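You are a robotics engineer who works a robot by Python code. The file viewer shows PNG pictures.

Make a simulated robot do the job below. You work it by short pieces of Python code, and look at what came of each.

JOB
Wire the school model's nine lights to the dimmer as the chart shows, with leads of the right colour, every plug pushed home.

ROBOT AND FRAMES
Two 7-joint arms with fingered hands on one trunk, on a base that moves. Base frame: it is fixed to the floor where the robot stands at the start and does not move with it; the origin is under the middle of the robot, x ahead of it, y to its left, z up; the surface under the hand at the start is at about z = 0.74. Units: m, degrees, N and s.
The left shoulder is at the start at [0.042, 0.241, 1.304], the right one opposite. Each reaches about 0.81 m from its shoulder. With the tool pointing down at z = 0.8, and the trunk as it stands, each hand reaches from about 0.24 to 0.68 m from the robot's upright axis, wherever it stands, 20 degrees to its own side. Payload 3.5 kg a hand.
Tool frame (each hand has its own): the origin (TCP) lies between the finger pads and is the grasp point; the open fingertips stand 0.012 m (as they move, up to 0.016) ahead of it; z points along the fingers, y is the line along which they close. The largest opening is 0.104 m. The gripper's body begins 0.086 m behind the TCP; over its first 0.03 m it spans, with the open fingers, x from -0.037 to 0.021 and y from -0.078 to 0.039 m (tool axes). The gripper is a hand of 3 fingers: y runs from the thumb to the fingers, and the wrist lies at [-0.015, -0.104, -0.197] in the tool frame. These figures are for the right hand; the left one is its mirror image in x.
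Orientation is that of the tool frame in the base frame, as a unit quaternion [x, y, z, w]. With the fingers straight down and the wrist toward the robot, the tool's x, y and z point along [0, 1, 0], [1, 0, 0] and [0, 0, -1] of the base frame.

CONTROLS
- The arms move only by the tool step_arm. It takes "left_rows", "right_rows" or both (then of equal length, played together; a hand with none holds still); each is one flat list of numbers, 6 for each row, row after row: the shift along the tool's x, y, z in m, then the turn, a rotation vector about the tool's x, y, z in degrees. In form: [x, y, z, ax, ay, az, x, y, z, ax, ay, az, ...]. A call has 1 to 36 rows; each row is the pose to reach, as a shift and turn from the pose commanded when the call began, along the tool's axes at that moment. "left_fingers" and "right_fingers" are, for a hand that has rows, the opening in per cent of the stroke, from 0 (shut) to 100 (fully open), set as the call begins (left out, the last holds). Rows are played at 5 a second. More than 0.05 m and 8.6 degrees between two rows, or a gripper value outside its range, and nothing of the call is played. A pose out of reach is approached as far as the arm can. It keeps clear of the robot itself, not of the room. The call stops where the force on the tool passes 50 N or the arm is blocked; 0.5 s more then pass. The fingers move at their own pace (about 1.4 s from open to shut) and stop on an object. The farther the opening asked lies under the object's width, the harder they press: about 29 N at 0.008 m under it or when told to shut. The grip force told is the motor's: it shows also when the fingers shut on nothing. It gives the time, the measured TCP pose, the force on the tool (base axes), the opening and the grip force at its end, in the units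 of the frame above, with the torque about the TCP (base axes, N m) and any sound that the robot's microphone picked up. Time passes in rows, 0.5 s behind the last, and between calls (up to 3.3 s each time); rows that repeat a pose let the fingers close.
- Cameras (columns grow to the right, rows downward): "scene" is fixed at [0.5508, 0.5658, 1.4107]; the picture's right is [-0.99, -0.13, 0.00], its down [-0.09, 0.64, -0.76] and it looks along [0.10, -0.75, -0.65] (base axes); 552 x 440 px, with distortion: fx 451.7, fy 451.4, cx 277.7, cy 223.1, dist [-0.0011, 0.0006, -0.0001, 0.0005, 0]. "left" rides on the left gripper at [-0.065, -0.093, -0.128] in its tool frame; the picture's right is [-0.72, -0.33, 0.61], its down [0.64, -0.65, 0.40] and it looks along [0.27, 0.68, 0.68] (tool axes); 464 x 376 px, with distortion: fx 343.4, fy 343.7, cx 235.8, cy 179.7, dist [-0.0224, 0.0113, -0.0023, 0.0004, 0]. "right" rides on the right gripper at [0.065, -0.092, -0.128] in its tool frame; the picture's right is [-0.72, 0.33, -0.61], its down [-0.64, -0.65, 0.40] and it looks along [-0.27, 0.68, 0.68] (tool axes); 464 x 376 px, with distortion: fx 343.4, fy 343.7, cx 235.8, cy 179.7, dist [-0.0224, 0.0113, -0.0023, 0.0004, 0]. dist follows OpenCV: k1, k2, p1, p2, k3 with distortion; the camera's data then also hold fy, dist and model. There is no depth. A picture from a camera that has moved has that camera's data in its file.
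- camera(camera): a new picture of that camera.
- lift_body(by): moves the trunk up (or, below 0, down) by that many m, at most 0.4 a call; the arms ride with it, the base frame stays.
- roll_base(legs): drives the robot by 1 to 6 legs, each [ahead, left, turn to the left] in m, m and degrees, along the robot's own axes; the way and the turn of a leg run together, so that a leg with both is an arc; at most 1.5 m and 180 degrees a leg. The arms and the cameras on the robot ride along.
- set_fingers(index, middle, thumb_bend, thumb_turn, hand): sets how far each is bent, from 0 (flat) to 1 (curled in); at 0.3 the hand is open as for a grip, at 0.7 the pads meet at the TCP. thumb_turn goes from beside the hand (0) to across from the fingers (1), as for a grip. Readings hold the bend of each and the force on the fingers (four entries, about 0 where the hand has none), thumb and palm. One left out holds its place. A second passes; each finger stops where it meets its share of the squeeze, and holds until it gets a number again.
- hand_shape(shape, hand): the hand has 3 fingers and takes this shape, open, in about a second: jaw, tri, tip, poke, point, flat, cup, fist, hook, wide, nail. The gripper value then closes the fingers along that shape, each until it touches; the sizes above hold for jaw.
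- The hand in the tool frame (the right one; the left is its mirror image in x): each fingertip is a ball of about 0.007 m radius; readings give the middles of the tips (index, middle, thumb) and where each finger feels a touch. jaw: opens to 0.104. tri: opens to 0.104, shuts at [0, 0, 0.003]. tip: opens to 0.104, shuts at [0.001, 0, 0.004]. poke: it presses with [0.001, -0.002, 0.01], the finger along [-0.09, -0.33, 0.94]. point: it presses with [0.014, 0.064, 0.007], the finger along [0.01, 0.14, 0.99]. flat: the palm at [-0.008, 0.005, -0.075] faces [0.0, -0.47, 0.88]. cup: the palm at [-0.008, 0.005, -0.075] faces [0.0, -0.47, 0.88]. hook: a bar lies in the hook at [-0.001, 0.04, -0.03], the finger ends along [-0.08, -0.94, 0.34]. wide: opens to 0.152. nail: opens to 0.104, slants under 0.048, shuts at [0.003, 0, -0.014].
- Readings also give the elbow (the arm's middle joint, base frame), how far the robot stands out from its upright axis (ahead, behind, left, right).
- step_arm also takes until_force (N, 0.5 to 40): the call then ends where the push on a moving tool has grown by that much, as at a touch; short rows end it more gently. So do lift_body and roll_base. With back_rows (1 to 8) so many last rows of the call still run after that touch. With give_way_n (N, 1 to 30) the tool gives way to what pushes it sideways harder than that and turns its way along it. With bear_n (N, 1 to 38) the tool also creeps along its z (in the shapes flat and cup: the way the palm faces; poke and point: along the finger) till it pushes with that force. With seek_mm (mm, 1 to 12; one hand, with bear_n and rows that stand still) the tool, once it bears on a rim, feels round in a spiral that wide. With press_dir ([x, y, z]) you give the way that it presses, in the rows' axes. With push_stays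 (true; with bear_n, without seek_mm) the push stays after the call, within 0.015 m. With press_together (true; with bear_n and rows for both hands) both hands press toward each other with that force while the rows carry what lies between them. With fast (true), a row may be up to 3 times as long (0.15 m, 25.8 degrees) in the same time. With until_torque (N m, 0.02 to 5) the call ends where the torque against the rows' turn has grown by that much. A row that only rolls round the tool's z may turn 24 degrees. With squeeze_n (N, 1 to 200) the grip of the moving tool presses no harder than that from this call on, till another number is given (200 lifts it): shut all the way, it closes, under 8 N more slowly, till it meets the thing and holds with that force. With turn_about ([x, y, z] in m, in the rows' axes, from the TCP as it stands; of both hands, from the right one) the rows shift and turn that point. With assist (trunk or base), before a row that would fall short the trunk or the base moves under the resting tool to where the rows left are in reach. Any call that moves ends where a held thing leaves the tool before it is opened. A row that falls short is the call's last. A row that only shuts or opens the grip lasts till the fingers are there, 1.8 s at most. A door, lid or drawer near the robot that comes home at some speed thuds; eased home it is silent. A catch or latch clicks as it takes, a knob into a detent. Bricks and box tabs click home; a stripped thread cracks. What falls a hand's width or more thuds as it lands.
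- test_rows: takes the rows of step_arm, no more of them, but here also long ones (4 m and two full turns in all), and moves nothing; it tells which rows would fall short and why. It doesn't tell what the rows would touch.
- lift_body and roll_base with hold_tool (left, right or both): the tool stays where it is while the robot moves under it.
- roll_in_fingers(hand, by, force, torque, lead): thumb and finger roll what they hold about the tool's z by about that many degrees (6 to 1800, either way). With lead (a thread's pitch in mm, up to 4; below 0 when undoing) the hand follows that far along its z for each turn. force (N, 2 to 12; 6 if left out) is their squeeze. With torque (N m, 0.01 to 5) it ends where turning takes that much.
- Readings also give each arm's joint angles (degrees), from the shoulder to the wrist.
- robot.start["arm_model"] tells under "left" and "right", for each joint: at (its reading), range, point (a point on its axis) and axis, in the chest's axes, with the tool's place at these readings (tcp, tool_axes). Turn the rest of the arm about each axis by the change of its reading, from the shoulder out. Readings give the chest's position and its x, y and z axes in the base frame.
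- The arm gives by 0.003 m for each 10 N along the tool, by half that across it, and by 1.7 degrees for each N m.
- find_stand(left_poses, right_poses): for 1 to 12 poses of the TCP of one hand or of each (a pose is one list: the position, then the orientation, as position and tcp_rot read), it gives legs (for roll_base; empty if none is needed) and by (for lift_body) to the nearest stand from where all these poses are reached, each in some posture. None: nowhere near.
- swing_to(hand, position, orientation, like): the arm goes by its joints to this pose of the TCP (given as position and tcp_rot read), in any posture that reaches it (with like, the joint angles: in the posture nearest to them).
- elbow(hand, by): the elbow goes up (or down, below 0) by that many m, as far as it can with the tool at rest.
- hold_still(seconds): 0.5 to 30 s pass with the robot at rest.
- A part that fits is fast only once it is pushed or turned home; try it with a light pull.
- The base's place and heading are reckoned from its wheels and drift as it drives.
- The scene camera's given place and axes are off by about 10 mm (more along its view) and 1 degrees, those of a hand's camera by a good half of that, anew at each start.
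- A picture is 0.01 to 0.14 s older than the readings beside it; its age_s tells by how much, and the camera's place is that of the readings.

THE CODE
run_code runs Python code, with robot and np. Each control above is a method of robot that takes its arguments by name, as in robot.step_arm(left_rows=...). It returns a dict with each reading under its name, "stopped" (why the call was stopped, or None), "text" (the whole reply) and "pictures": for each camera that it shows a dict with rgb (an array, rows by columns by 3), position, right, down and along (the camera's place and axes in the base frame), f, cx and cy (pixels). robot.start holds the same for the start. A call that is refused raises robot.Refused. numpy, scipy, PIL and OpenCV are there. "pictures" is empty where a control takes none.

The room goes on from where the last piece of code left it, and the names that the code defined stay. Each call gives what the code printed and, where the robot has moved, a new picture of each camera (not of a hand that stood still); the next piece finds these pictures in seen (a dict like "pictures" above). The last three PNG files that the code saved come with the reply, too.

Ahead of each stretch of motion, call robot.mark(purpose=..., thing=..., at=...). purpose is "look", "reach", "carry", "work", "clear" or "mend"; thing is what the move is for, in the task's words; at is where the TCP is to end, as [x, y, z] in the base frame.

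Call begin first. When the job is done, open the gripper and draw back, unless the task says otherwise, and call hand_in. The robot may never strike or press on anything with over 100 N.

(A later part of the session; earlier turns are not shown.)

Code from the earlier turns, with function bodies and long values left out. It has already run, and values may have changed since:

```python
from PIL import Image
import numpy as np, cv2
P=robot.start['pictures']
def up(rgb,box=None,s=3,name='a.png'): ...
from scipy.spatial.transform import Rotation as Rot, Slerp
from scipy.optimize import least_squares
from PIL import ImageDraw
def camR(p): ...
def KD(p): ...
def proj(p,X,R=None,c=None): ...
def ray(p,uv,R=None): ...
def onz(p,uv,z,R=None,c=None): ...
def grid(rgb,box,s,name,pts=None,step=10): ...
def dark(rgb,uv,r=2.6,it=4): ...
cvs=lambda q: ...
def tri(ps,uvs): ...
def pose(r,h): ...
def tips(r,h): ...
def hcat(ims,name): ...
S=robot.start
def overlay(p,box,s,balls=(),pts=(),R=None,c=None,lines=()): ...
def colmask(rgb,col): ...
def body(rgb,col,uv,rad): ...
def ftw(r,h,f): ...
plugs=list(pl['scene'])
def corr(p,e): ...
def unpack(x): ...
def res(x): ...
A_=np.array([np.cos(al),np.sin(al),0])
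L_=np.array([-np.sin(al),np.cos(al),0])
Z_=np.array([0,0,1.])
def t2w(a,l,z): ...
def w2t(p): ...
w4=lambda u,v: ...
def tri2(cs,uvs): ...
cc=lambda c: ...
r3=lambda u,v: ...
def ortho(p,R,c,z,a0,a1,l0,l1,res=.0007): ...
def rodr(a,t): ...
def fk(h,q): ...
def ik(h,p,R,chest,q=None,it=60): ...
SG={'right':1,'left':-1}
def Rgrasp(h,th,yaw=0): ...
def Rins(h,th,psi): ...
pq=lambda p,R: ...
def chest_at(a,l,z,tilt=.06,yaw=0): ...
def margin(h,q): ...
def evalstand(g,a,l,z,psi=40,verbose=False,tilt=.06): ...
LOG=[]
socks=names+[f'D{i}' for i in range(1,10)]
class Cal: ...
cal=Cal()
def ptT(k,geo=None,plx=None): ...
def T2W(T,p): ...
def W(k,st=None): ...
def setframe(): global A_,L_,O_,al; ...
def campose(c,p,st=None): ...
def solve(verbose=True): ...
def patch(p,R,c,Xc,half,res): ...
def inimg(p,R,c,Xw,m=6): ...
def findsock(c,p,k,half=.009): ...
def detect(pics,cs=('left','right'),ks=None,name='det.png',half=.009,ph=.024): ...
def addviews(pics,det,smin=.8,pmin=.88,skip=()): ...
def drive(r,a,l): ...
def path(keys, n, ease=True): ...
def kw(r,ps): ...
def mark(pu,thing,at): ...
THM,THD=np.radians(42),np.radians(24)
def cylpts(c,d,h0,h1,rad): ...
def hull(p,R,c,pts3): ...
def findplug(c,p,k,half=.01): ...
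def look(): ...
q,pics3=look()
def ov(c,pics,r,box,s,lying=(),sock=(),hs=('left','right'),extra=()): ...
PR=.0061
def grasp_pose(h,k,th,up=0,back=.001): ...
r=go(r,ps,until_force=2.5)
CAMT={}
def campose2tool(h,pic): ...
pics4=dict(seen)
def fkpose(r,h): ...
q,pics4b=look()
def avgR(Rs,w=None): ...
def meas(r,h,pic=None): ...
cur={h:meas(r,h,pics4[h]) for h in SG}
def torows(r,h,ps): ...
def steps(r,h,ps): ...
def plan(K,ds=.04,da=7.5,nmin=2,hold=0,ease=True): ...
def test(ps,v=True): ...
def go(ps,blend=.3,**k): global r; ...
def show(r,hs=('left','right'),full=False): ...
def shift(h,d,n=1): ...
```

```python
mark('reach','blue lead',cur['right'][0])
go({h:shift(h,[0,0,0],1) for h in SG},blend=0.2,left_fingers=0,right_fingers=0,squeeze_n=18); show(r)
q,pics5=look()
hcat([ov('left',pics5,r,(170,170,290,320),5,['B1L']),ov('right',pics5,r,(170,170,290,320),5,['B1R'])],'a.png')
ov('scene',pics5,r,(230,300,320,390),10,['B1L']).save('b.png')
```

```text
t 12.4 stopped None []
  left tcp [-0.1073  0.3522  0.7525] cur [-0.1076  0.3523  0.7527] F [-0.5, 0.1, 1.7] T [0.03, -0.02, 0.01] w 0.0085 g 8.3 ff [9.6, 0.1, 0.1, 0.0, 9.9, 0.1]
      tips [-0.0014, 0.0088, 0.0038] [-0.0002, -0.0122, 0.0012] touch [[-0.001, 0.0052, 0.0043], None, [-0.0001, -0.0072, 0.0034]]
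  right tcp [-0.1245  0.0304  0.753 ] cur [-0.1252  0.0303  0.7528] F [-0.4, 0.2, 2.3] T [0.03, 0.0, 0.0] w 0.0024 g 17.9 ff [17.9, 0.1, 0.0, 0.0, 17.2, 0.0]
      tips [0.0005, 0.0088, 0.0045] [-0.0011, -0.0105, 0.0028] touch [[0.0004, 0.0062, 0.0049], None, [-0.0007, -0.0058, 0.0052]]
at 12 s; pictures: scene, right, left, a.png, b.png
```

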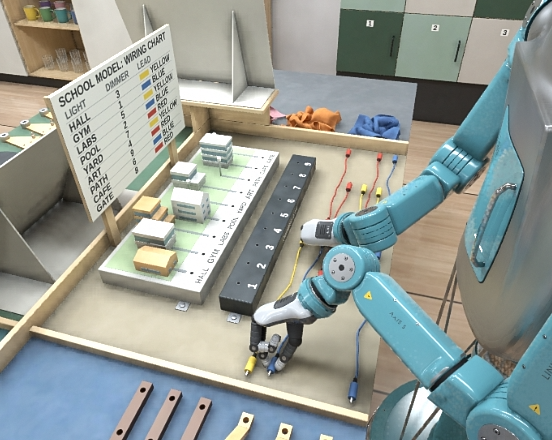

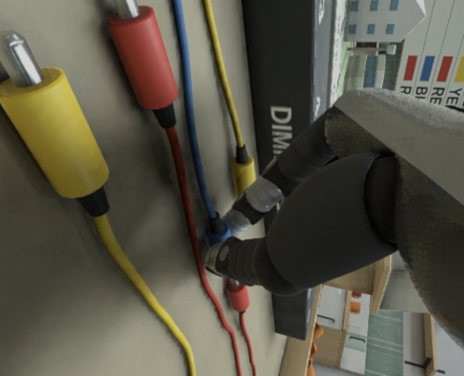

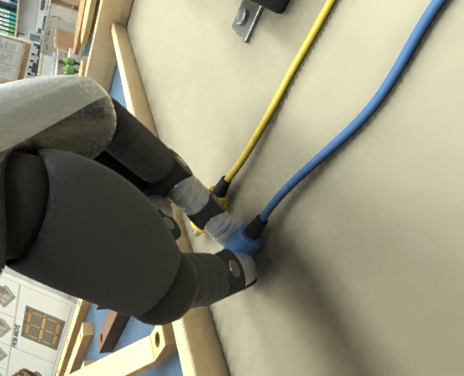

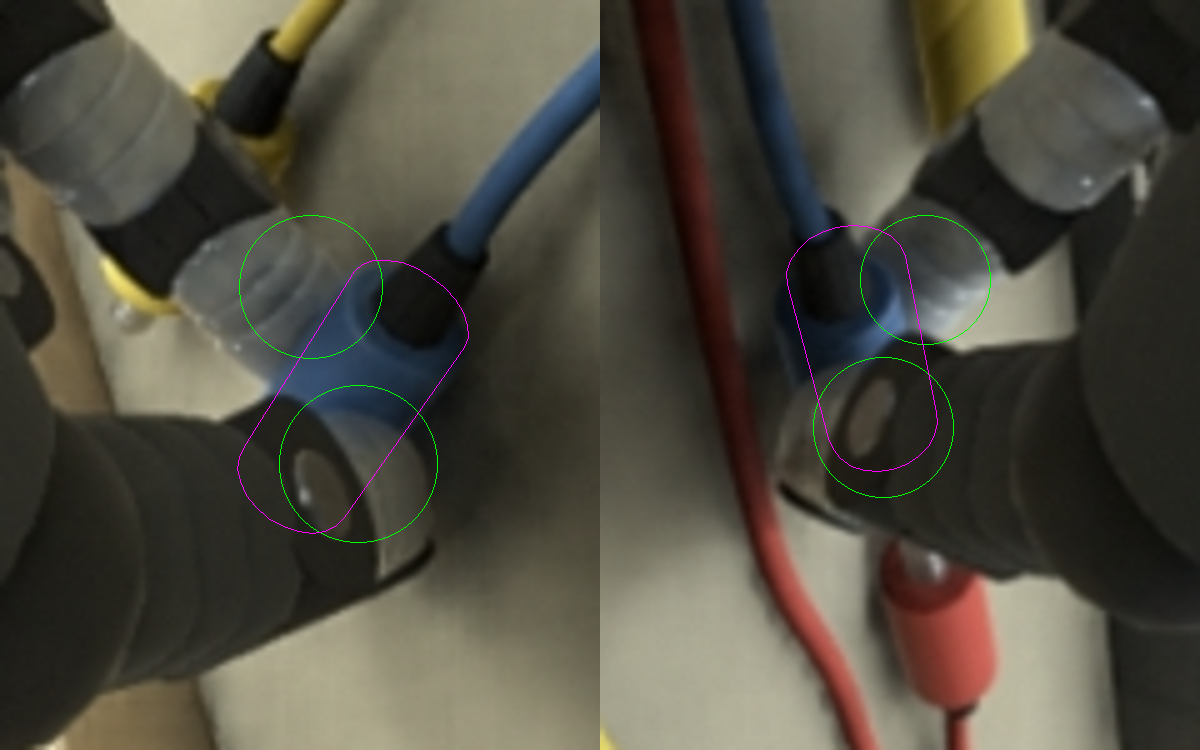

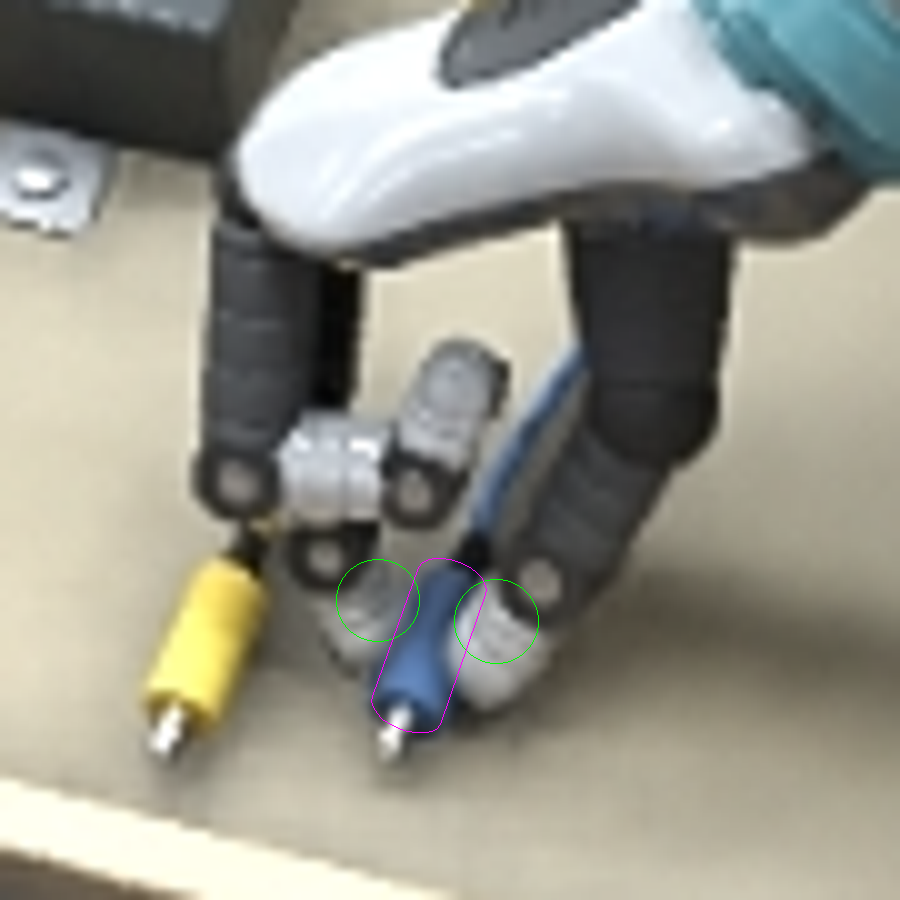

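```python
def gridded(im,a1,l1,res,step=.02):
    d=ImageDraw.Draw(im)
    for i in range(0,im.height,int(round(step/res))): d.line([0,i,12,i],fill=(255,0,255)); d.text((14,i-5),f'{a1-i*res:.2f}',fill=(255,0,255))
    for j in range(0,im.width,int(round(2*step/res))): d.line([j,0,j,12],fill=(255,0,255)); d.text((j+2,12),f'{l1-j*res:.2f}',fill=(255,0,255))
    return im
gridded(ortho(P['scene'],*campose('scene',P['scene']),cal.geo[3],-.06,.28,-.3,.3,.0004),.28,.3,.0004).save('a.png')
CAPS=np.array([[0,.011,.005,.002,.02,-.008,.008],[.002,.02,-.008,.006,.033,-.033,.008],[.006,.033,-.033,.012,.03,-.075,.009],
[-.014,.028,-.075,-.013,.031,-.03,.009],[-.013,.031,-.03,-.01,.003,-.031,.008],[-.01,.003,-.031,-.008,-.005,-.047,.007],
[0,-.012,.003,0,-.021,-.012,.009],[0,-.021,-.012,.002,-.036,-.04,.011],[.002,-.036,-.04,.005,-.04,-.085,.015],
[-.012,.022,-.08,-.012,-.05,-.125,.017],[.008,.022,-.08,.008,-.05,-.125,.017],[-.015,-.068,-.149,-.015,-.074,-.157,.04],[-.015,-.104,-.197,-.015,-.104,-.197,.052],[.066,-.093,-.13,.04,-.085,-.15,.022]])
SPH=np.concatenate([np.c_[np.linspace(c[:3],c[3:6],5),np.full(5,c[6])] for c in CAPS])
def chestof(r):
    U,_,Vt=np.linalg.svd(np.array(r['chest axes']).T); return np.array(r['chest position']),U@Vt
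def spheres(h,p,R,arm=None):
    s=SPH.copy(); s[:,0]*=SG[h]; s[:,:3]=s[:,:3]@R.T+p
    if arm is not None: s=np.r_[s,np.c_[np.linspace(arm[5],arm[3],8),np.full(8,.042)]]
    return s
def gap(a,b): return (np.linalg.norm(a[:,None,:3]-b[None,:,:3],axis=2)-a[:,None,3]-b[None,:,3]).min()
BOX=[(-.042,.024,-.267,.267,.778),(.061,.28,-.267,.267,.778)]
for h in SG: print(h,r[h+'_joint angles'])
print(gap(spheres('left',*cur['left']),spheres('right',*cur['right'])))
```

```text
right [22.1, 8.4, -61.4, 94.7, -36.7, -103.5, 38.1]
left [7.9, 11.2, -35.2, 108.9, -29.4, -83.5, 27.3]
0.03459424308431513
at 12 s; pictures: a.png
```

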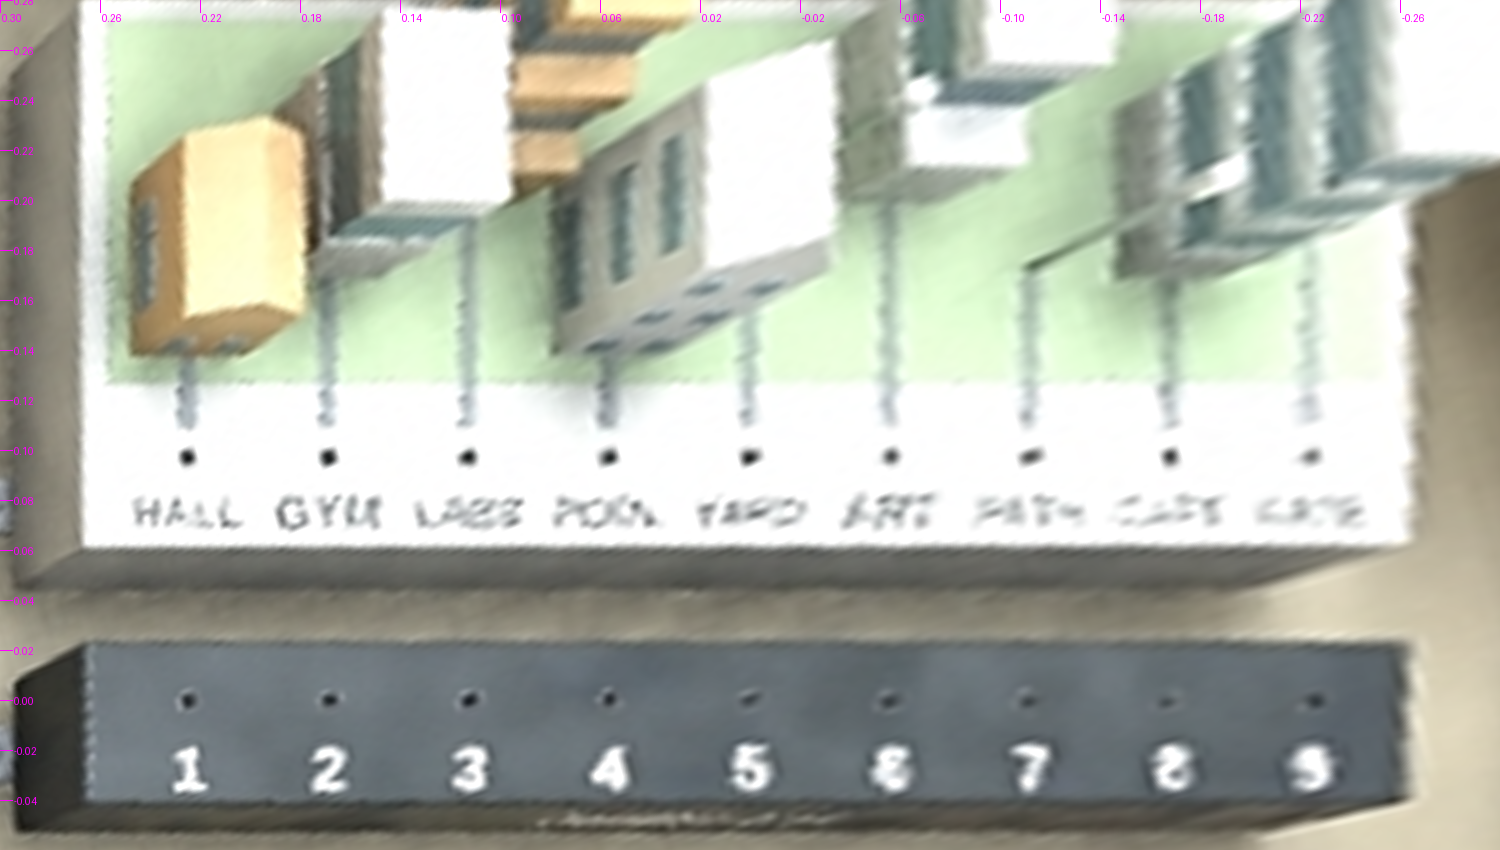

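```python
BOX+=[(.138,.21,.2,.25,.83),(.169,.25,.14,.195,.84),(.2,.28,.085,.14,.84),(.138,.21,.03,.082,.862),(.2,.28,-.085,-.03,.84),(.168,.18,-.118,-.106,.835),(.168,.24,-.195,-.143,.865),(.198,.21,-.006,.006,.835),(-.28,.35,-.44,-.405,.79),(-.28,.35,.394,.41,.762),(-.28,.35,-.5,.6,.74)]
def envgap(s,plugged=(),skip=0):
    q=w2t(s[:,:3]); out=[]
    for i,(a0,a1,l0,l1,z) in enumerate(BOX):
        d=np.linalg.norm(np.maximum(0,np.c_[np.maximum(a0-q[:,0],q[:,0]-a1),np.maximum(l0-q[:,1],q[:,1]-l1),q[:,2]-z]),axis=1)-s[:,3]; out.append((d.min(),f'box{i}'))
    for k in plugged:
        c=ptT(k); d=np.linalg.norm(np.c_[q[:,:2]-c[:2],np.maximum(0,q[:,2]-c[2]-.036)],axis=1)-s[:,3]-.0065; out.append((d.min(),k))
    out.sort(); return [(round(float(a),4),b) for a,b in out[:3]]
def check(ps,plugged=(),v=False):
    ch=chestof(r); n=len(next(iter(ps.values()))); q={h:np.radians(r[h+'_joint angles']) for h in SG}; gs=[];eg={h:{} for h in SG};mg=[];ds=[]
    for i in range(n):
        s={};pp={}
        for h in SG:
            p,R=ps[h][i] if h in ps else cur[h]; q[h],e,pts=ik(h,p,R,ch,q[h],it=25); s[h]=spheres(h,p,R,pts); mg.append(margin(h,q[h]).min() if e<.002 else -e*1e3); pp[h]=p
            for d,nm in envgap(s[h],plugged): eg[h][nm]=min(d,eg[h].get(nm,9))
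        gs.append(gap(s['left'],s['right'])); ds.append(np.linalg.norm(pp['left']-pp['right']))
    print('hand gap',np.round(gs,3) if v else round(min(gs),3),'joint margin',round(min(mg),1),'env',{h:sorted((d,k) for k,d in eg[h].items())[:3] for h in SG})
    if v: print('spread',np.round(ds,3))
HELD={}
def held_from_grasp(h,k,along=None):
    p,R=cur[h]; d=-SG[h]*L_; t=r[h+'_touch']; y=(t[0][1]+t[2][1])/2 if t and t[0] and t[2] else 0
    s=(W(k)-p)@d if along is None else along
    c=R.T@(s*d-.0055*Z_); c[1]=y; HELD[h]=dict(c=c,d=R.T@d,th=np.arccos(-R[2,2])); print(h,k,HELD[h])
for h in SG: held_from_grasp(h,'B1'+h[0].upper())
def align(a,b):
    v=np.cross(a,b); s=np.linalg.norm(v); return np.eye(3) if s<1e-9 else rodr(v/s,np.arctan2(s,a@b))
def ins_pose(h,at,psi,up):
    # pin tip 'up' over the point
    H=HELD[h]; R=Rins(h,H['th'],np.radians(psi)); R=align(R@H['d'],-Z_)@R
    return np.array(at)+(up+.022)*Z_-R@H['c'],R
def slerp(R0,R1,f): return R0@Rot.from_rotvec(f*Rot.from_matrix(R0.T@R1).as_rotvec()).as_matrix()
def carry_keys(h,at,psi,up,mid_l,rise=.12,sep=.115):
    p0,R0=cur[h]; p1,R1=ins_pose(h,at,psi,up); t0,t1=w2t(p0),w2t(p1); s=SG[h]
    k1=(.16,p0+.028*Z_+s*.004*L_,slerp(R0,R1,.12))
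    k2=(.52,t2w(t0[0]+.3*(t1[0]-t0[0]),mid_l-s*sep,t0[2]+rise),slerp(R0,R1,.68))
    k3=(.82,t2w(t1[0]-.004,t1[1]-s*.006,max(t1[2]+.03,t0[2]+rise-.01)),R1)
    return [k1,k2,k3,(1,p1,R1)]
for pr,pl_ in((50,55),(45,60),(55,60)):
    K={'right':carry_keys('right',W('POOL'),pr,.025,.16),'left':carry_keys('left',W('D2'),pl_,.04,.16)}
    ps=plan(K,ds=.03,da=7); check(ps,v=True); test(ps)
```

```text
right B1R {'c': array([0.0004, 0.0002, 0.0071]), 'd': array([-0.7414, -0.0002,  0.6711]), 'th': np.float64(0.7356722783234169)}
left B1L {'c': array([ 0.0015, -0.001 ,  0.0067]), 'd': array([0.9131, 0.0001, 0.4077]), 'th': np.float64(0.41996481127183266)}
hand gap [0.037 0.038 0.04  0.042 0.044 0.047 0.053 0.058 0.064 0.069 0.075 0.082 0.089 0.098 0.103 0.105 0.108 0.113 0.12  0.119 0.115 0.112 0.11  0.108 0.106 0.105
 0.103 0.102] joint margin 13.7 env {'right': [(0.0039, 'box12'), (0.0239, 'box5'), (0.0403, 'box1')], 'left': [(0.0029, 'box12'), (0.0317, 'box11'), (0.0561, 'box0')]}
spread [0.322 0.321 0.32  0.318 0.316 0.314 0.311 0.306 0.298 0.288 0.276 0.263 0.25  0.236 0.223 0.208 0.193 0.182 0.173 0.168 0.166 0.164 0.162 0.161 0.159 0.158
 0.156 0.155]
28 rows: every row is in reach
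hand gap [0.037 0.038 0.04  0.042 0.045 0.047 0.054 0.059 0.065 0.07  0.076 0.083 0.09  0.099 0.105 0.107 0.11  0.115 0.121 0.116 0.112 0.109 0.107 0.105 0.103 0.102
 0.1   0.099] joint margin 14.0 env {'right': [(0.0039, 'box12'), (0.0258, 'box5'), (0.0403, 'box1')], 'left': [(0.0029, 'box12'), (0.0317, 'box11'), (0.0561, 'box0')]}
spread [0.322 0.321 0.32  0.318 0.316 0.314 0.311 0.306 0.298 0.288 0.276 0.263 0.25  0.236 0.223 0.208 0.193 0.181 0.173 0.168 0.165 0.163 0.162 0.16  0.158 0.157
 0.156 0.155]
28 rows: every row is in reach
hand gap [0.037 0.039 0.041 0.043 0.046 0.049 0.056 0.062 0.069 0.076 0.083 0.091 0.1   0.109 0.116 0.119 0.122 0.126 0.132 0.124 0.119 0.117 0.115 0.113 0.111 0.11
 0.108 0.107] joint margin 14.0 env {'right': [(0.0039, 'box12'), (0.0217, 'box5'), (0.0403, 'box1')], 'left': [(0.0029, 'box12'), (0.0317, 'box11'), (0.0561, 'box0')]}
spread [0.322 0.321 0.32  0.318 0.316 0.314 0.311 0.306 0.298 0.288 0.276 0.263 0.25  0.236 0.223 0.208 0.194 0.182 0.174 0.169 0.166 0.164 0.163 0.161 0.159 0.158
 0.157 0.156]
28 rows: every row is in reach
at 12 s; pictures: scene
```

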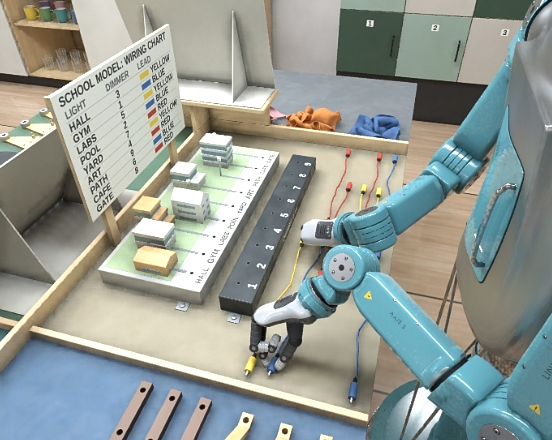

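```python
K={'right':carry_keys('right',W('POOL'),45,.025,.16),'left':carry_keys('left',W('D2'),50,.035,.16)}
ps=plan(K,ds=.035,da=7.5); n=len(ps['left']); cut=int(n*.62); print(n,cut)
rest={h:p[cut:] for h,p in ps.items()}
mark('carry','blue lead',ps['right'][-1][0])
go({h:p[:cut] for h,p in ps.items()}); show(r,full=True)
def plugpts(h,pR=None,H=None):
    p,R=pR or cur[h]; H=H or HELD[h]; c=p+R@H['c']; d=R@H['d']
    return [cylpts(c,d,-.013,.013,PR),cylpts(c,d,.013,.022,.0022),cylpts(c,d,-.022,-.013,.003)]
def around(c,pics,Xw,half):
    R,cc_=campose(c,pics[c]); u,v=proj(pics[c],Xw,R,cc_)[0]; return (int(u-half),int(v-half),int(u+half),int(v+half))
def inhand(pics,name='a.png',hs=('left','right'),sock=()):
    ex=[e for h in hs for e in plugpts(h)]; ims=[]
    for h in hs: ims.append(ov(h,pics,r,around(h,pics,cur[h][0],65),4,extra=plugpts(h),sock=sock,hs=()))
    im2=[ov('scene',pics,r,around('scene',pics,cur[h][0],26),10,extra=ex,sock=sock,hs=()) for h in hs]
    o=Image.new('RGB',(520*len(hs),1040))
    for i in range(len(hs)): o.paste(ims[i],(520*i,0)); o.paste(im2[i],(520*i,520))
    o.save(name)
q,pics=look(); inhand(pics)
```

```text
26 16
t 15.9 stopped stopped in row 16 (right hand): the held thing left the tool; the commanded pose is now the measured one []
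  left tcp [-0.071   0.2662  0.8732] cur [-0.071   0.2661  0.8728] F [-0.8, 0.8, 0.4] T [-0.01, 0.01, 0.01] w 0.0081 g 7.8 ff [6.0, 0.1, 0.1, 0.1, 6.2, 0.1]
      tips [-0.0014, 0.0088, 0.0038] [0.0001, -0.0129, 0.0026] touch [[-0.002, 0.0053, 0.005], None, [-0.0011, -0.0072, 0.0035]]
      q [0.2, 11.5, -25.3, 127.5, -12.6, -61.4, 71.7] elbow [-0.472  0.455  0.904]
  right tcp [-0.0484  0.0469  0.8735] cur [-0.0485  0.0462  0.8729] F [0.0, -0.4, 0.8] T [-0.03, -0.03, 0.02] w 0.0005 g 18.0 ff [0.1, 0.0, 0.1, 0.0, 0.0, 0.1]
      tips [0.002, 0.0036, 0.003] [-0.0004, -0.0055, 0.0018] touch None
      q [15.3, 12.4, -33.5, 123.1, -19.2, -86.7, 71.5] elbow [-0.394 -0.118  0.91 ]
at 16 s; pictures: scene, right, left, a.png
```

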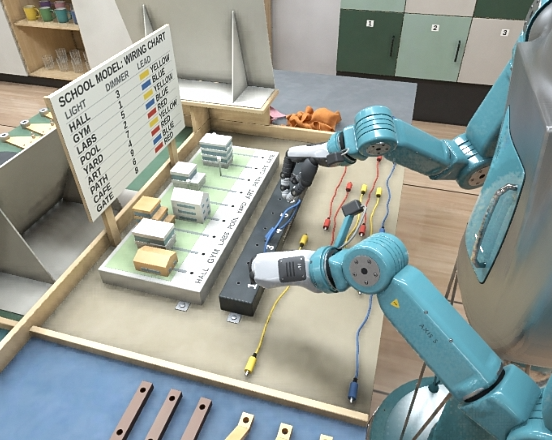

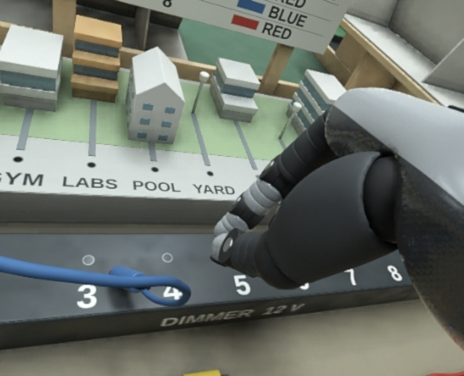

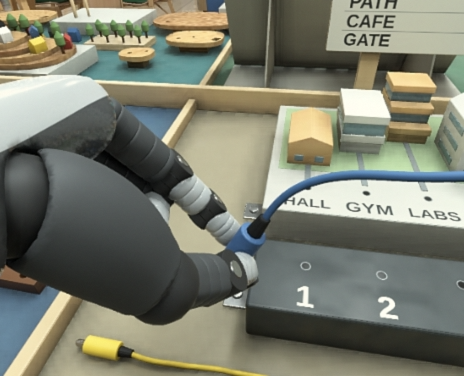

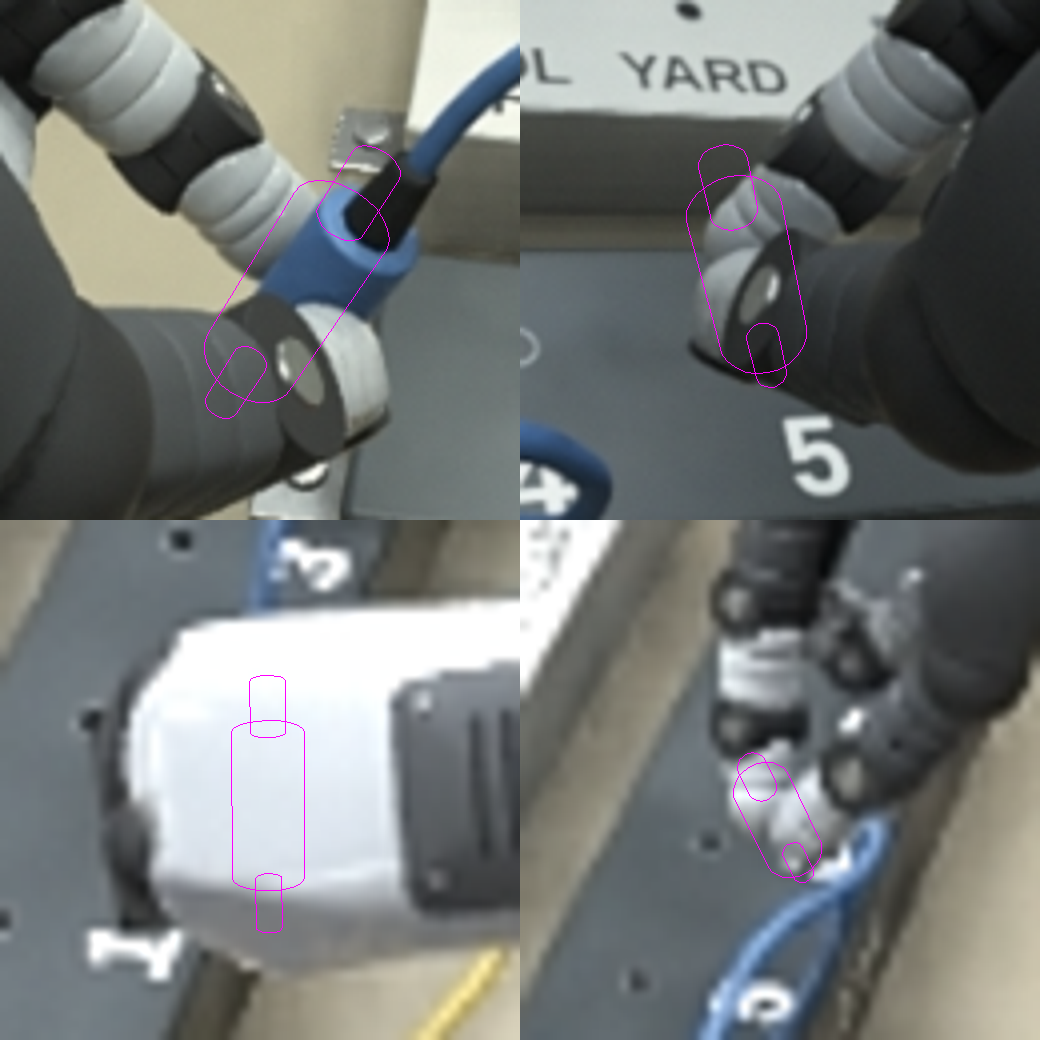

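```python
print(r['text'])
pics6=pics
det=detect(pics6,ks=socks)
grid(pics6['right']['rgb'],(60,230,240,330),7,'a.png')
grid(pics6['scene']['rgb'],(250,180,320,270),11,'b.png')
```

```text
t: 15.9
left_position: [0.6509, 0.0627, 0.8733]
left_tcp_rot: [0.545, 0.761, -0.15, 0.317]
left_ft_force: [-0.8, 0.8, 0.4]
left_wrist_torque: [-0.01, 0.01, 0.01]
left_width: 0.0081
left_gripper_force: 7.8
left_shape: tip
left_bend: [0.68, 1.0, 0.66, 1.0]
left_finger forces: [6.0, 0.1, 0.1, 0.1, 6.2, 0.1]
left_fingertips: [[-0.0014, 0.0088, 0.0038], [0.0097, -0.0027, -0.0583], [0.0001, -0.0129, 0.0026]]
left_touch: [[-0.002, 0.0053, 0.005], -, [-0.0011, -0.0072, 0.0035]]
left_joint angles: [0.2, 11.5, -25.3, 127.5, -12.6, -61.4, 71.7]
left_elbow: [0.2801, 0.305, 0.9043]
right_position: [0.6426, -0.158, 0.8735]
right_tcp_rot: [0.885, 0.42, 0.202, -0.021]
right_ft_force: [0.0, -0.4, 0.8]
right_wrist_torque: [-0.03, -0.03, 0.02]
right_width: 0.0005
right_gripper_force: 18.0
right_shape: tip
right_bend: [0.71, 0.94, 0.71, 1.0]
right_finger forces: [0.1, 0.0, 0.1, 0.0, 0.0, 0.1]
right_fingertips: [[0.002, 0.0036, 0.003], [-0.0087, -0.0042, -0.0495], [-0.0004, -0.0055, 0.0018]]
right_joint angles: [15.3, 12.4, -33.5, 123.1, -19.2, -86.7, 71.5]
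right_elbow: [0.2781, -0.2731, 0.9096]
left joints allow a turn about the tool's z of: [340.0, -20.0]
right joints allow a turn about the tool's z of: [40.0, -90.0]
trunk travel left (down, up): [-0.3, 0.454]
robot x, y, heading: [0.188, 0.0276, -7.4]
stands out: [0.503, 0.24, 0.353, 0.356]
chest position: [0.2318, 0.0232, 1.2051]
chest axes: [[0.9829, -0.1331, -0.1269], [0.1342, 0.991, -0.0004], [0.1258, -0.0167, 0.9919]]
stopped in row 16 (right hand): the held thing left the tool; the commanded pose is now the measured one
at 16 s; pictures: det.png, a.png, b.png
```

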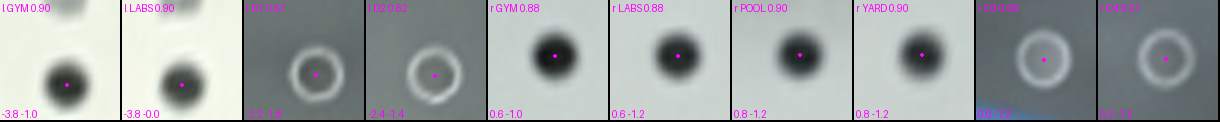

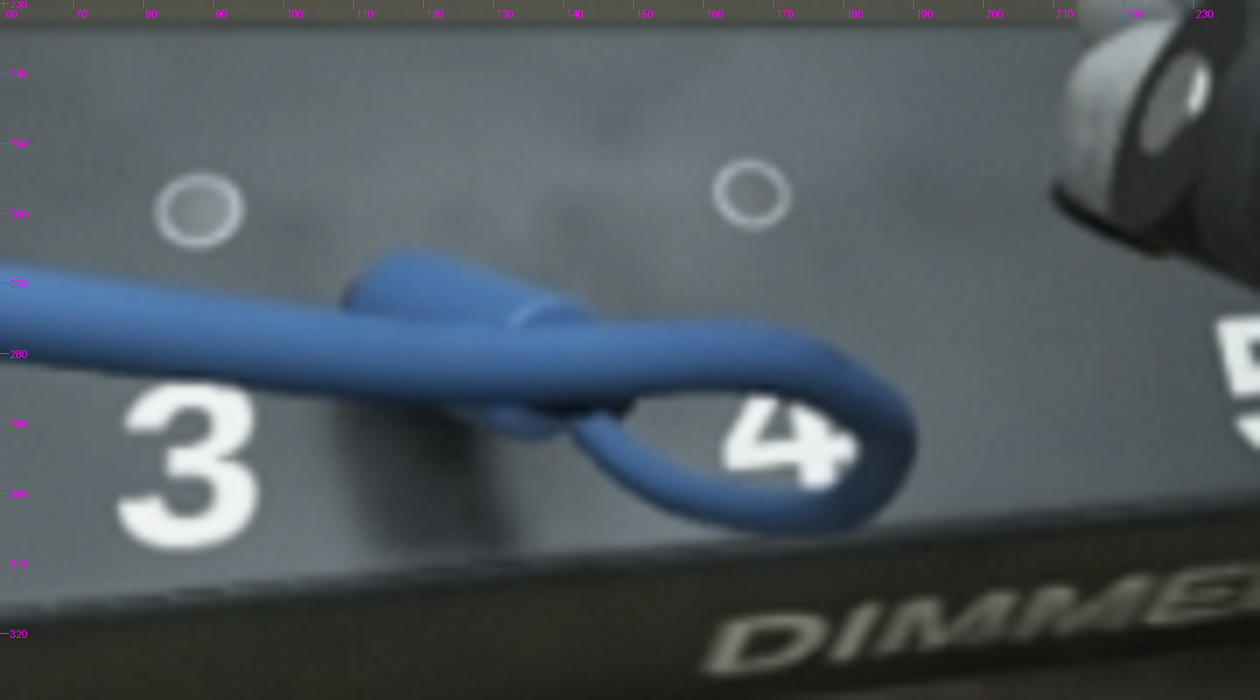

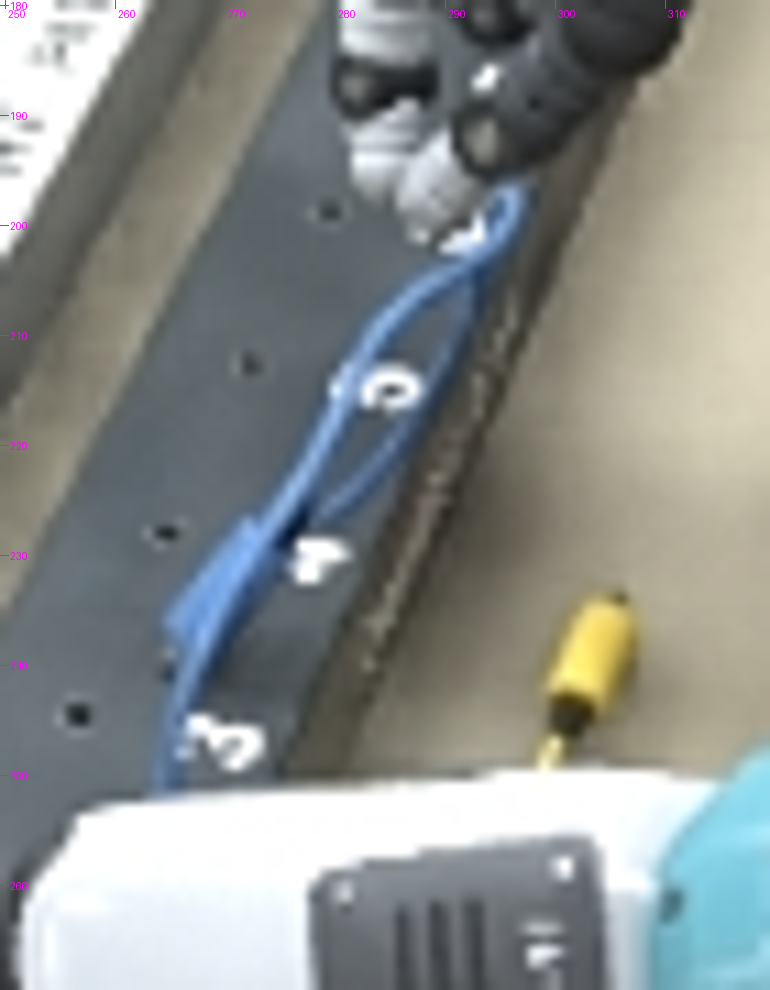

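```python
addviews(pics6,det,smin=.6); solve()
cal.lying=[k for k in plugs if k[:2]!='B1']
p0,R0=cur['left']; Rg=Rgrasp('left',THD); R1=slerp(R0,Rg,.75)
p2,R2=cur['right']; R3=Rgrasp('right',np.radians(20))
K={'left':[(.5,t2w(-.145,.335,.878),slerp(R0,R1,.15)),(.8,t2w(-.165,.39,.835),slerp(R0,R1,.6)),(1,t2w(-.168,.425,.795),R1)],
   'right':[(.3,p2+.012*Z_-.015*L_,slerp(R2,R3,.1)),(1,t2w(-.13,.08,.86),R3)]}
ps=plan(K,ds=.018,da=6); check(ps)
if test(ps):
    mark('mend','blue lead',ps['left'][-1][0]); go(ps,right_fingers=26); show(r)
```

```text
chi2 65.8 273 geo [ 0.0971  0.0002  0.0561  0.778   0.7464 -0.0003] [0.0003 0.0002 0.0001 0.0007 0.0007 0.001 ]
T [ 0.6843 -0.212  -0.1404] [0.0008 0.0006 0.0022]
E {'scene': array([ 0.0005,  0.0119, -0.0161,  0.0193, -0.0154, -0.0002]), 'left': array([ 0.0028,  0.0027,  0.0088, -0.0036,  0.0123, -0.0064]), 'right': array([ 0.0006,  0.0036, -0.0056, -0.0049,  0.001 ,  0.0029])}
  left 1 mean [1.06 0.69] sd [0. 0.]
  right 3 mean [ 0.7  -0.29] sd [0.32 0.53]
  left 4 mean [-0.39 -1.03] sd [0.23 0.14]
  right 5 mean [-0.24 -0.02] sd [0.12 0.17]
hand gap 0.097 joint margin 0.0 env {'right': [(0.0846, 'box0'), (0.1073, 'box12'), (0.1278, 'box1')], 'left': [(0.0233, 'box11'), (0.042, 'box12'), (0.0882, 'box0')]}
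19 rows: every row is in reach
t 20.8 stopped None []
  left tcp [-0.1689  0.4252  0.7949] cur [-0.1683  0.4251  0.795 ] F [-1.3, 0.0, -0.9] T [-0.01, -0.02, -0.01] w 0.008 g 8.8 ff [6.2, 0.1, 0.0, 0.0, 6.4, 0.0]
      tips [-0.0014, 0.0088, 0.0038] [-0.0008, -0.0117, 0.0031] touch [[-0.0021, 0.0059, 0.0049], None, [-0.002, -0.0066, 0.0039]]
  right tcp [-0.1289  0.0801  0.8599] cur [-0.1297  0.08    0.86  ] F [-0.5, -0.4, 0.3] T [-0.03, 0.01, 0.02] w 0.0292 g 0.1 ff [0.1, 0.0, 0.0, 0.1, 0.0, 0.1]
      tips [0.0, 0.0204, 0.0037] [0.0008, -0.0212, 0.0033] touch None
at 21 s; pictures: scene, right, left
```

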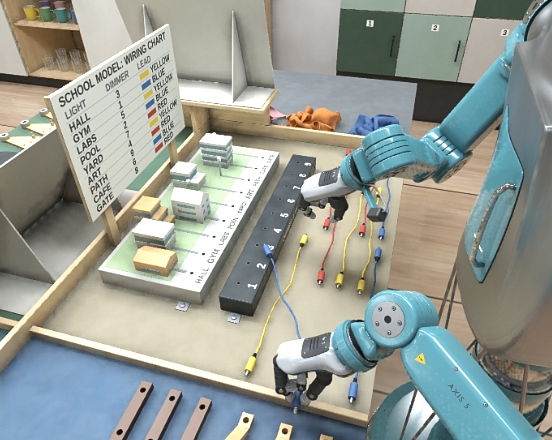

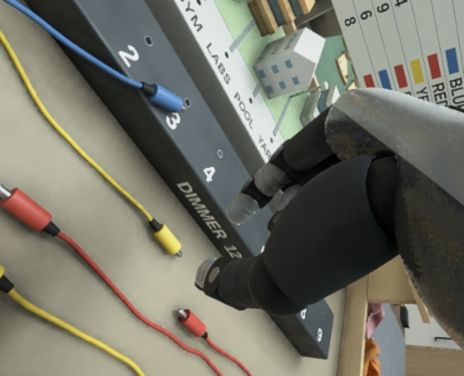

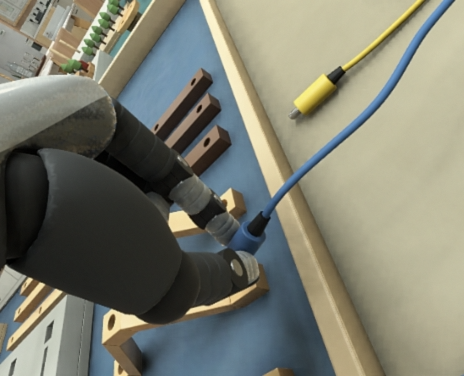

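```python
pics7=dict(seen)
det=detect(pics7,ks=socks+['Y1L','Y1R','R1L','R2L'])
def fitplug(col,views,c0,d0,zprior=None,name=None,free=(0,1,2,3,4)):
    # views: (cam,pic); fits centre and axis to the colour silhouette
    data=[]
    for c,p in views:
        R,cc_=campose(c,p); u,v=proj(p,c0,R,cc_)[0]; hw=int(.026*p['f']/np.linalg.norm(c0-cc_))+2; s=4
        lo=np.array([int(u)-hw,int(v)-hw]); pad=cv2.copyMakeBorder(np.asarray(p['rgb']).astype(np.uint8),100,100,100,100,cv2.BORDER_REPLICATE)
        im=cv2.resize(pad[100+lo[1]:100+lo[1]+2*hw,100+lo[0]:100+lo[0]+2*hw],None,fx=s,fy=s,interpolation=cv2.INTER_CUBIC)
        m=colmask(im,col).astype(np.float32); bg=np.median(m); m=np.clip((m-bg)/(1-bg),0,1)
        data.append((p,R,cc_,lo,s,im,m))
    e1=np.cross(d0,[.2,.1,1]); e1/=np.linalg.norm(e1); e2=np.cross(d0,e1)
    def cd(x):
        d=d0+x[3]*.05*e1+x[4]*.05*e2; return c0+x[:3]*.001,d/np.linalg.norm(d)
    def cost(x):
        c,d=cd(x); t=0
        for p,R,cc_,lo,s,im,m in data:
            H=hull(p,R,cc_,cylpts(c,d,-.013,.013,PR)); T=np.zeros(m.shape,np.uint8); cv2.fillConvexPoly(T,(((H-lo+.5)*s-.5)*16).round().astype(np.int32),255,cv2.LINE_AA,4)
            T=cv2.GaussianBlur(T.astype(np.float32)/255,(0,0),2.5); t+=((T-m)**2).sum()/m.size*100
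        if zprior is not None: t+=.02*((c[2]-zprior)/.001)**2+.02*(d[2]/.05)**2
        return t
    from scipy.optimize import minimize
    s_=minimize(cost,np.zeros(5),method='Powell',options=dict(xtol=.05,ftol=1e-4)); c,d=cd(s_.x)
    if name:
        ims=[]
        for p,R,cc_,lo,s,im,m in data:
            k=500/im.shape[0]; I=Image.fromarray(im).resize((500,500),Image.BICUBIC); dr=ImageDraw.Draw(I)
            for q_ in (cylpts(c,d,-.013,.013,PR),cylpts(c,d,.013,.022,.0022),cylpts(c,d,-.022,-.013,.003)): dr.polygon([tuple(x) for x in (hull(p,R,cc_,q_)-lo+.5)*s*k],outline=(255,0,255))
            ims.append(I)
        hcat(ims,name)
    return c,d
cc=lambda c,pics:(pics[c],*campose(c,pics[c]))
c0=tri2([cc('scene',pics7),cc('right',pics7)],[(268.5,250),(166,100)]); print(w2t(c0))
d0=-L_*np.cos(.45)+A_*np.sin(.45)
c,d=fitplug('B',[('scene',pics7['scene']),('right',pics7['right'])],c0,d0,name='a.png'); print(w2t(c),d@A_,d@L_,d[2])
```

```text
[-0.031   0.1288  0.7869]
[-0.0267  0.1284  0.7849] 0.5952395032804422 -0.8035476349479894 -0.001064003733627776
at 21 s; pictures: det.png, a.png
```

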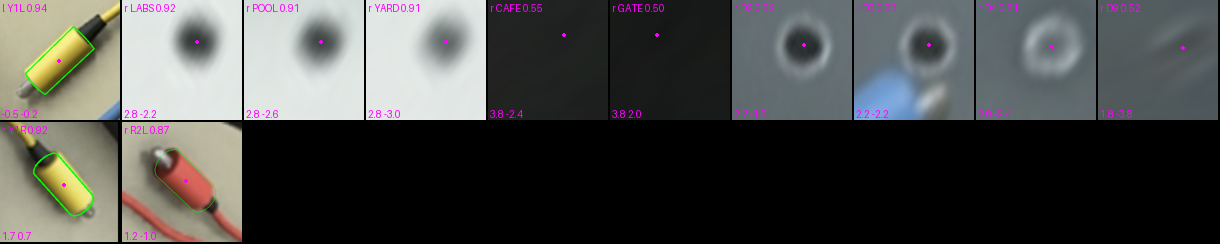

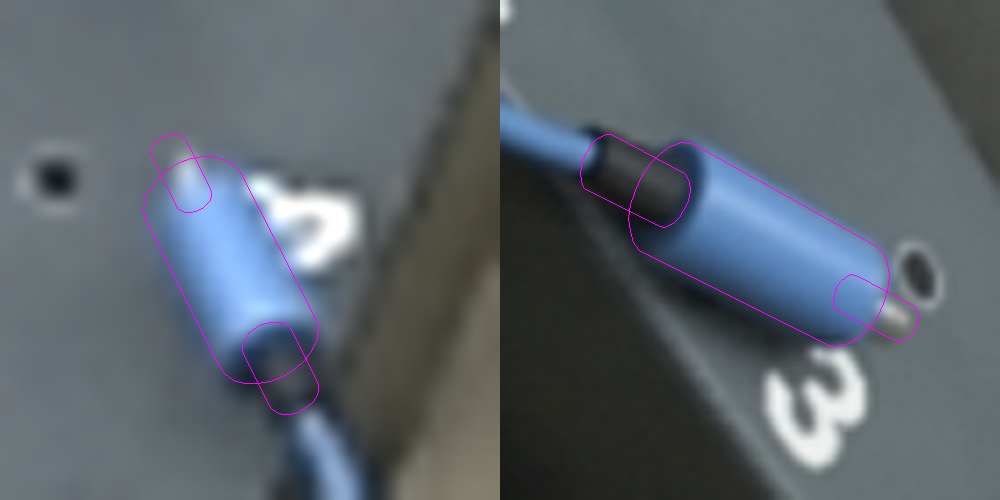

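```python
addviews(pics7,det,smin=.6,skip=('rCAFE','rGATE')); solve()
def viewfix(c,p,ob):
    # small pose correction of one picture from the sockets seen in it
    p.pop('fix',None); R,cc_=campose(c,p); ks=list(ob); Xw=np.array([W(k) for k in ks]); uv=np.array([ob[k] for k in ks])
    f=lambda e:np.r_[((proj(p,Xw,Rot.from_rotvec(e[3:]).as_matrix()@R,cc_+e[:3])-uv)/.3).ravel(),e[:3]/.001,e[3:]/.002]
    s=least_squares(f,np.zeros(6),x_scale=.001,loss='soft_l1',f_scale=2); p['fix']=s.x; return s.x
_cp=campose
def campose(c,p,st=None):
    R,cc_=_cp(c,p,st)
    if 'fix' in p: e=p['fix']; return Rot.from_rotvec(e[3:]).as_matrix()@R,cc_+e[:3]
    return R,cc_
for v in cal.views:
    if v['cam']!='scene' and v['st']==cal.stand: e=viewfix(v['cam'],v['p'],v['obs']); print(v['cam'],len(v['obs']),e[:3]*1e3,np.degrees(e[3:]).round(2))
c,d=fitplug('B',[('scene',pics7['scene']),('right',pics7['right'])],c,d,zprior=cal.geo[3]+.0065); print(w2t(c),d@A_,d@L_,d[2])
yaw=np.arctan2(d@A_,-d@L_); THM=np.radians(35)
def gp(h,c,yaw,th,zs,up=0,back=.001):
    # TCP pose for a pinch on a plug lying at c on a surface at height zs
    R=Rgrasp(h,th,yaw); dd=rodr(Z_,yaw)@(-SG[h]*L_); q=np.array(c)-dd*back; q[2]=zs+.0095+up
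    return q-R@np.array([0,0,.0035]),R
cB=c.copy()
ps=plan({'right':[(.7,*gp('right',c,yaw,THM,cal.geo[3],.045)),(1,*gp('right',c,yaw,THM,cal.geo[3],.012))]},ds=.03,da=7); check(ps)
if test(ps):
    mark('mend','blue lead',ps['right'][-1][0]); go(ps,right_fingers=24); show(r)
```

```text
chi2 74.0 289 geo [ 0.097   0.0003  0.056   0.7786  0.7468 -0.0004] [0.0003 0.0002 0.0001 0.0007 0.0007 0.001 ]
T [ 0.6843 -0.2119 -0.1401] [0.0008 0.0006 0.002 ]
E {'scene': array([ 0.0013,  0.0119, -0.0154,  0.0196, -0.0161, -0.0001]), 'left': array([ 0.0031,  0.0024,  0.0086, -0.0039,  0.0116, -0.0066]), 'right': array([ 0.0005,  0.0035, -0.0057, -0.0039,  0.0008,  0.0025])}
  left 4 mean [-0.24 -1.12] sd [0.22 0.13]
  right 5 mean [ 0.05 -0.  ] sd [0.08 0.19]
  left 1 mean [ 0.38 -0.03] sd [0. 0.]
  right 7 mean [-1.39 -0.47] sd [0.25 0.1 ]
left 8 [ 0.2582 -0.8894 -0.269 ] [-0.05 -0.01  0.05]
right 9 [-0.4744 -0.0695 -0.0467] [-0.01  0.03 -0.  ]
left 1 [-0.2227  0.1052 -0.1176] [0.   0.01 0.01]
right 3 [ 0.3554 -0.6141  0.0906] [-0.09 -0.09  0.06]
left 4 [0.0244 0.4699 0.6736] [-0.04 -0.07  0.  ]
right 5 [0.2277 0.0011 0.0572] [ 0.02  0.03 -0.03]
left 1 [-0.0822 -0.1353 -0.1058] [-0.    0.01 -0.01]
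right 7 [-0.167   0.8577 -0.6125] [0.02 0.04 0.04]
[-0.0271  0.1292  0.7847] 0.6017459313649017 -0.7986717065191999 -0.0050338148054918826
hand gap 0.108 joint margin 4.4 env {'right': [(0.0128, 'box0'), (0.0508, 'box12'), (0.0741, 'box1')], 'left': [(0.0233, 'box11'), (0.042, 'box12'), (0.1763, 'box0')]}
11 rows: every row is in reach
t 23.4 stopped None []
  left tcp [-0.1689  0.4247  0.7949] cur [-0.1681  0.425   0.795 ] F [0.4, -0.4, 0.2] T [-0.01, -0.04, -0.02] w 0.008 g 7.9 ff [6.2, 0.0, 0.1, 0.0, 6.4, 0.0]
      tips [-0.0014, 0.0088, 0.0038] [-0.0008, -0.0117, 0.0031] touch [[-0.0018, 0.0052, 0.0047], None, [-0.0026, -0.0071, 0.0037]]
  right tcp [-0.0289  0.1334  0.8027] cur [-0.0289  0.1321  0.8029] F [0.2, 1.3, -0.6] T [0.01, 0.02, 0.02] w 0.0231 g 0.0 ff [0.1, 0.1, 0.0, 0.0, 0.0, 0.0]
      tips [0.0, 0.019, 0.0036] [0.0008, -0.0212, 0.0033] touch None
at 23 s; pictures: scene, right
```

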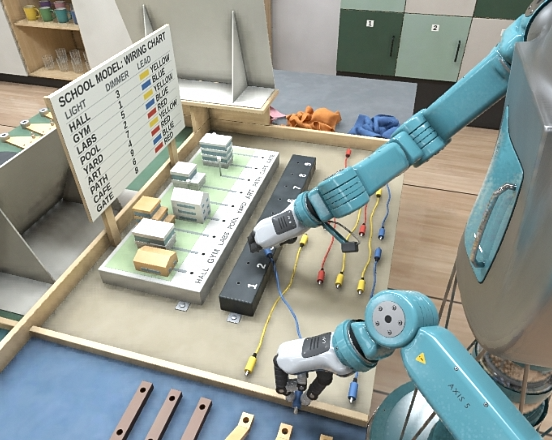

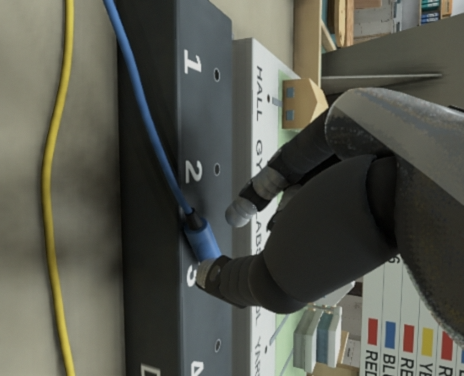

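```python
pics8=dict(seen); det=detect(pics8,cs=('right',),ks=['D1','D2','D4','HALL'])
im1=ov('right',pics8,r,(150,170,290,320),4,extra=[cylpts(cB,d,-.013,.013,PR)],sock=['D2','D3'])
ps=plan({'right':[(1,*gp('right',cB,yaw,THM,cal.geo[3],-.004))]},ds=.005,ease=False)
mark('mend','blue lead',ps['right'][-1][0]); go(ps,until_force=3); show(r,('right',))
go({'right':shift('right',[0,0,0],2)},right_fingers=0,squeeze_n=8); show(r)
q,pics=look()
hcat([im1,ov('right',pics,r,(150,170,290,320),4,extra=[cylpts(cB,d,-.013,.013,PR)])],'a.png')
```

```text
t 24.8 stopped stopped in row 4 (right hand): the force on the tool changed by as much as was asked; the commanded pose now lies on the row's line, as far along as the tool got []
  right tcp [-0.0298  0.1327  0.7918] cur [-0.0292  0.132   0.7918] F [-0.3, 0.6, -0.1] T [0.0, -0.03, 0.02] w 0.0247 g 0.0 ff [1.0, 0.1, 0.0, 0.0, 0.1, 0.1]
      tips [0.0, 0.019, 0.0036] [0.0008, -0.0212, 0.0033] touch [[0.0033, 0.0207, 0.0115], None, None]
t 26.1 stopped None []
  left tcp [-0.1691  0.4247  0.7951] cur [-0.1681  0.425   0.795 ] F [0.3, 0.3, 0.6] T [-0.02, -0.01, 0.01] w 0.008 g 8.1 ff [6.1, 0.0, 0.0, 0.0, 6.2, 0.0]
      tips [-0.0014, 0.0088, 0.0038] [-0.0008, -0.0117, 0.0031] touch [[-0.0018, 0.0052, 0.0053], None, [-0.0021, -0.0073, 0.0039]]
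  right tcp [-0.0297  0.1324  0.7922] cur [-0.0293  0.1321  0.7919] F [-0.3, -0.4, 2.4] T [-0.02, -0.04, 0.0] w 0.0093 g 3.9 ff [6.5, 0.0, 0.0, 0.0, 6.5, 0.0]
      tips [0.001, 0.0094, 0.0043] [0.0006, -0.014, 0.0027] touch [[0.0026, 0.0054, 0.005], None, [0.0007, -0.008, 0.004]]
at 26 s; pictures: scene, right, det.png, a.png
```

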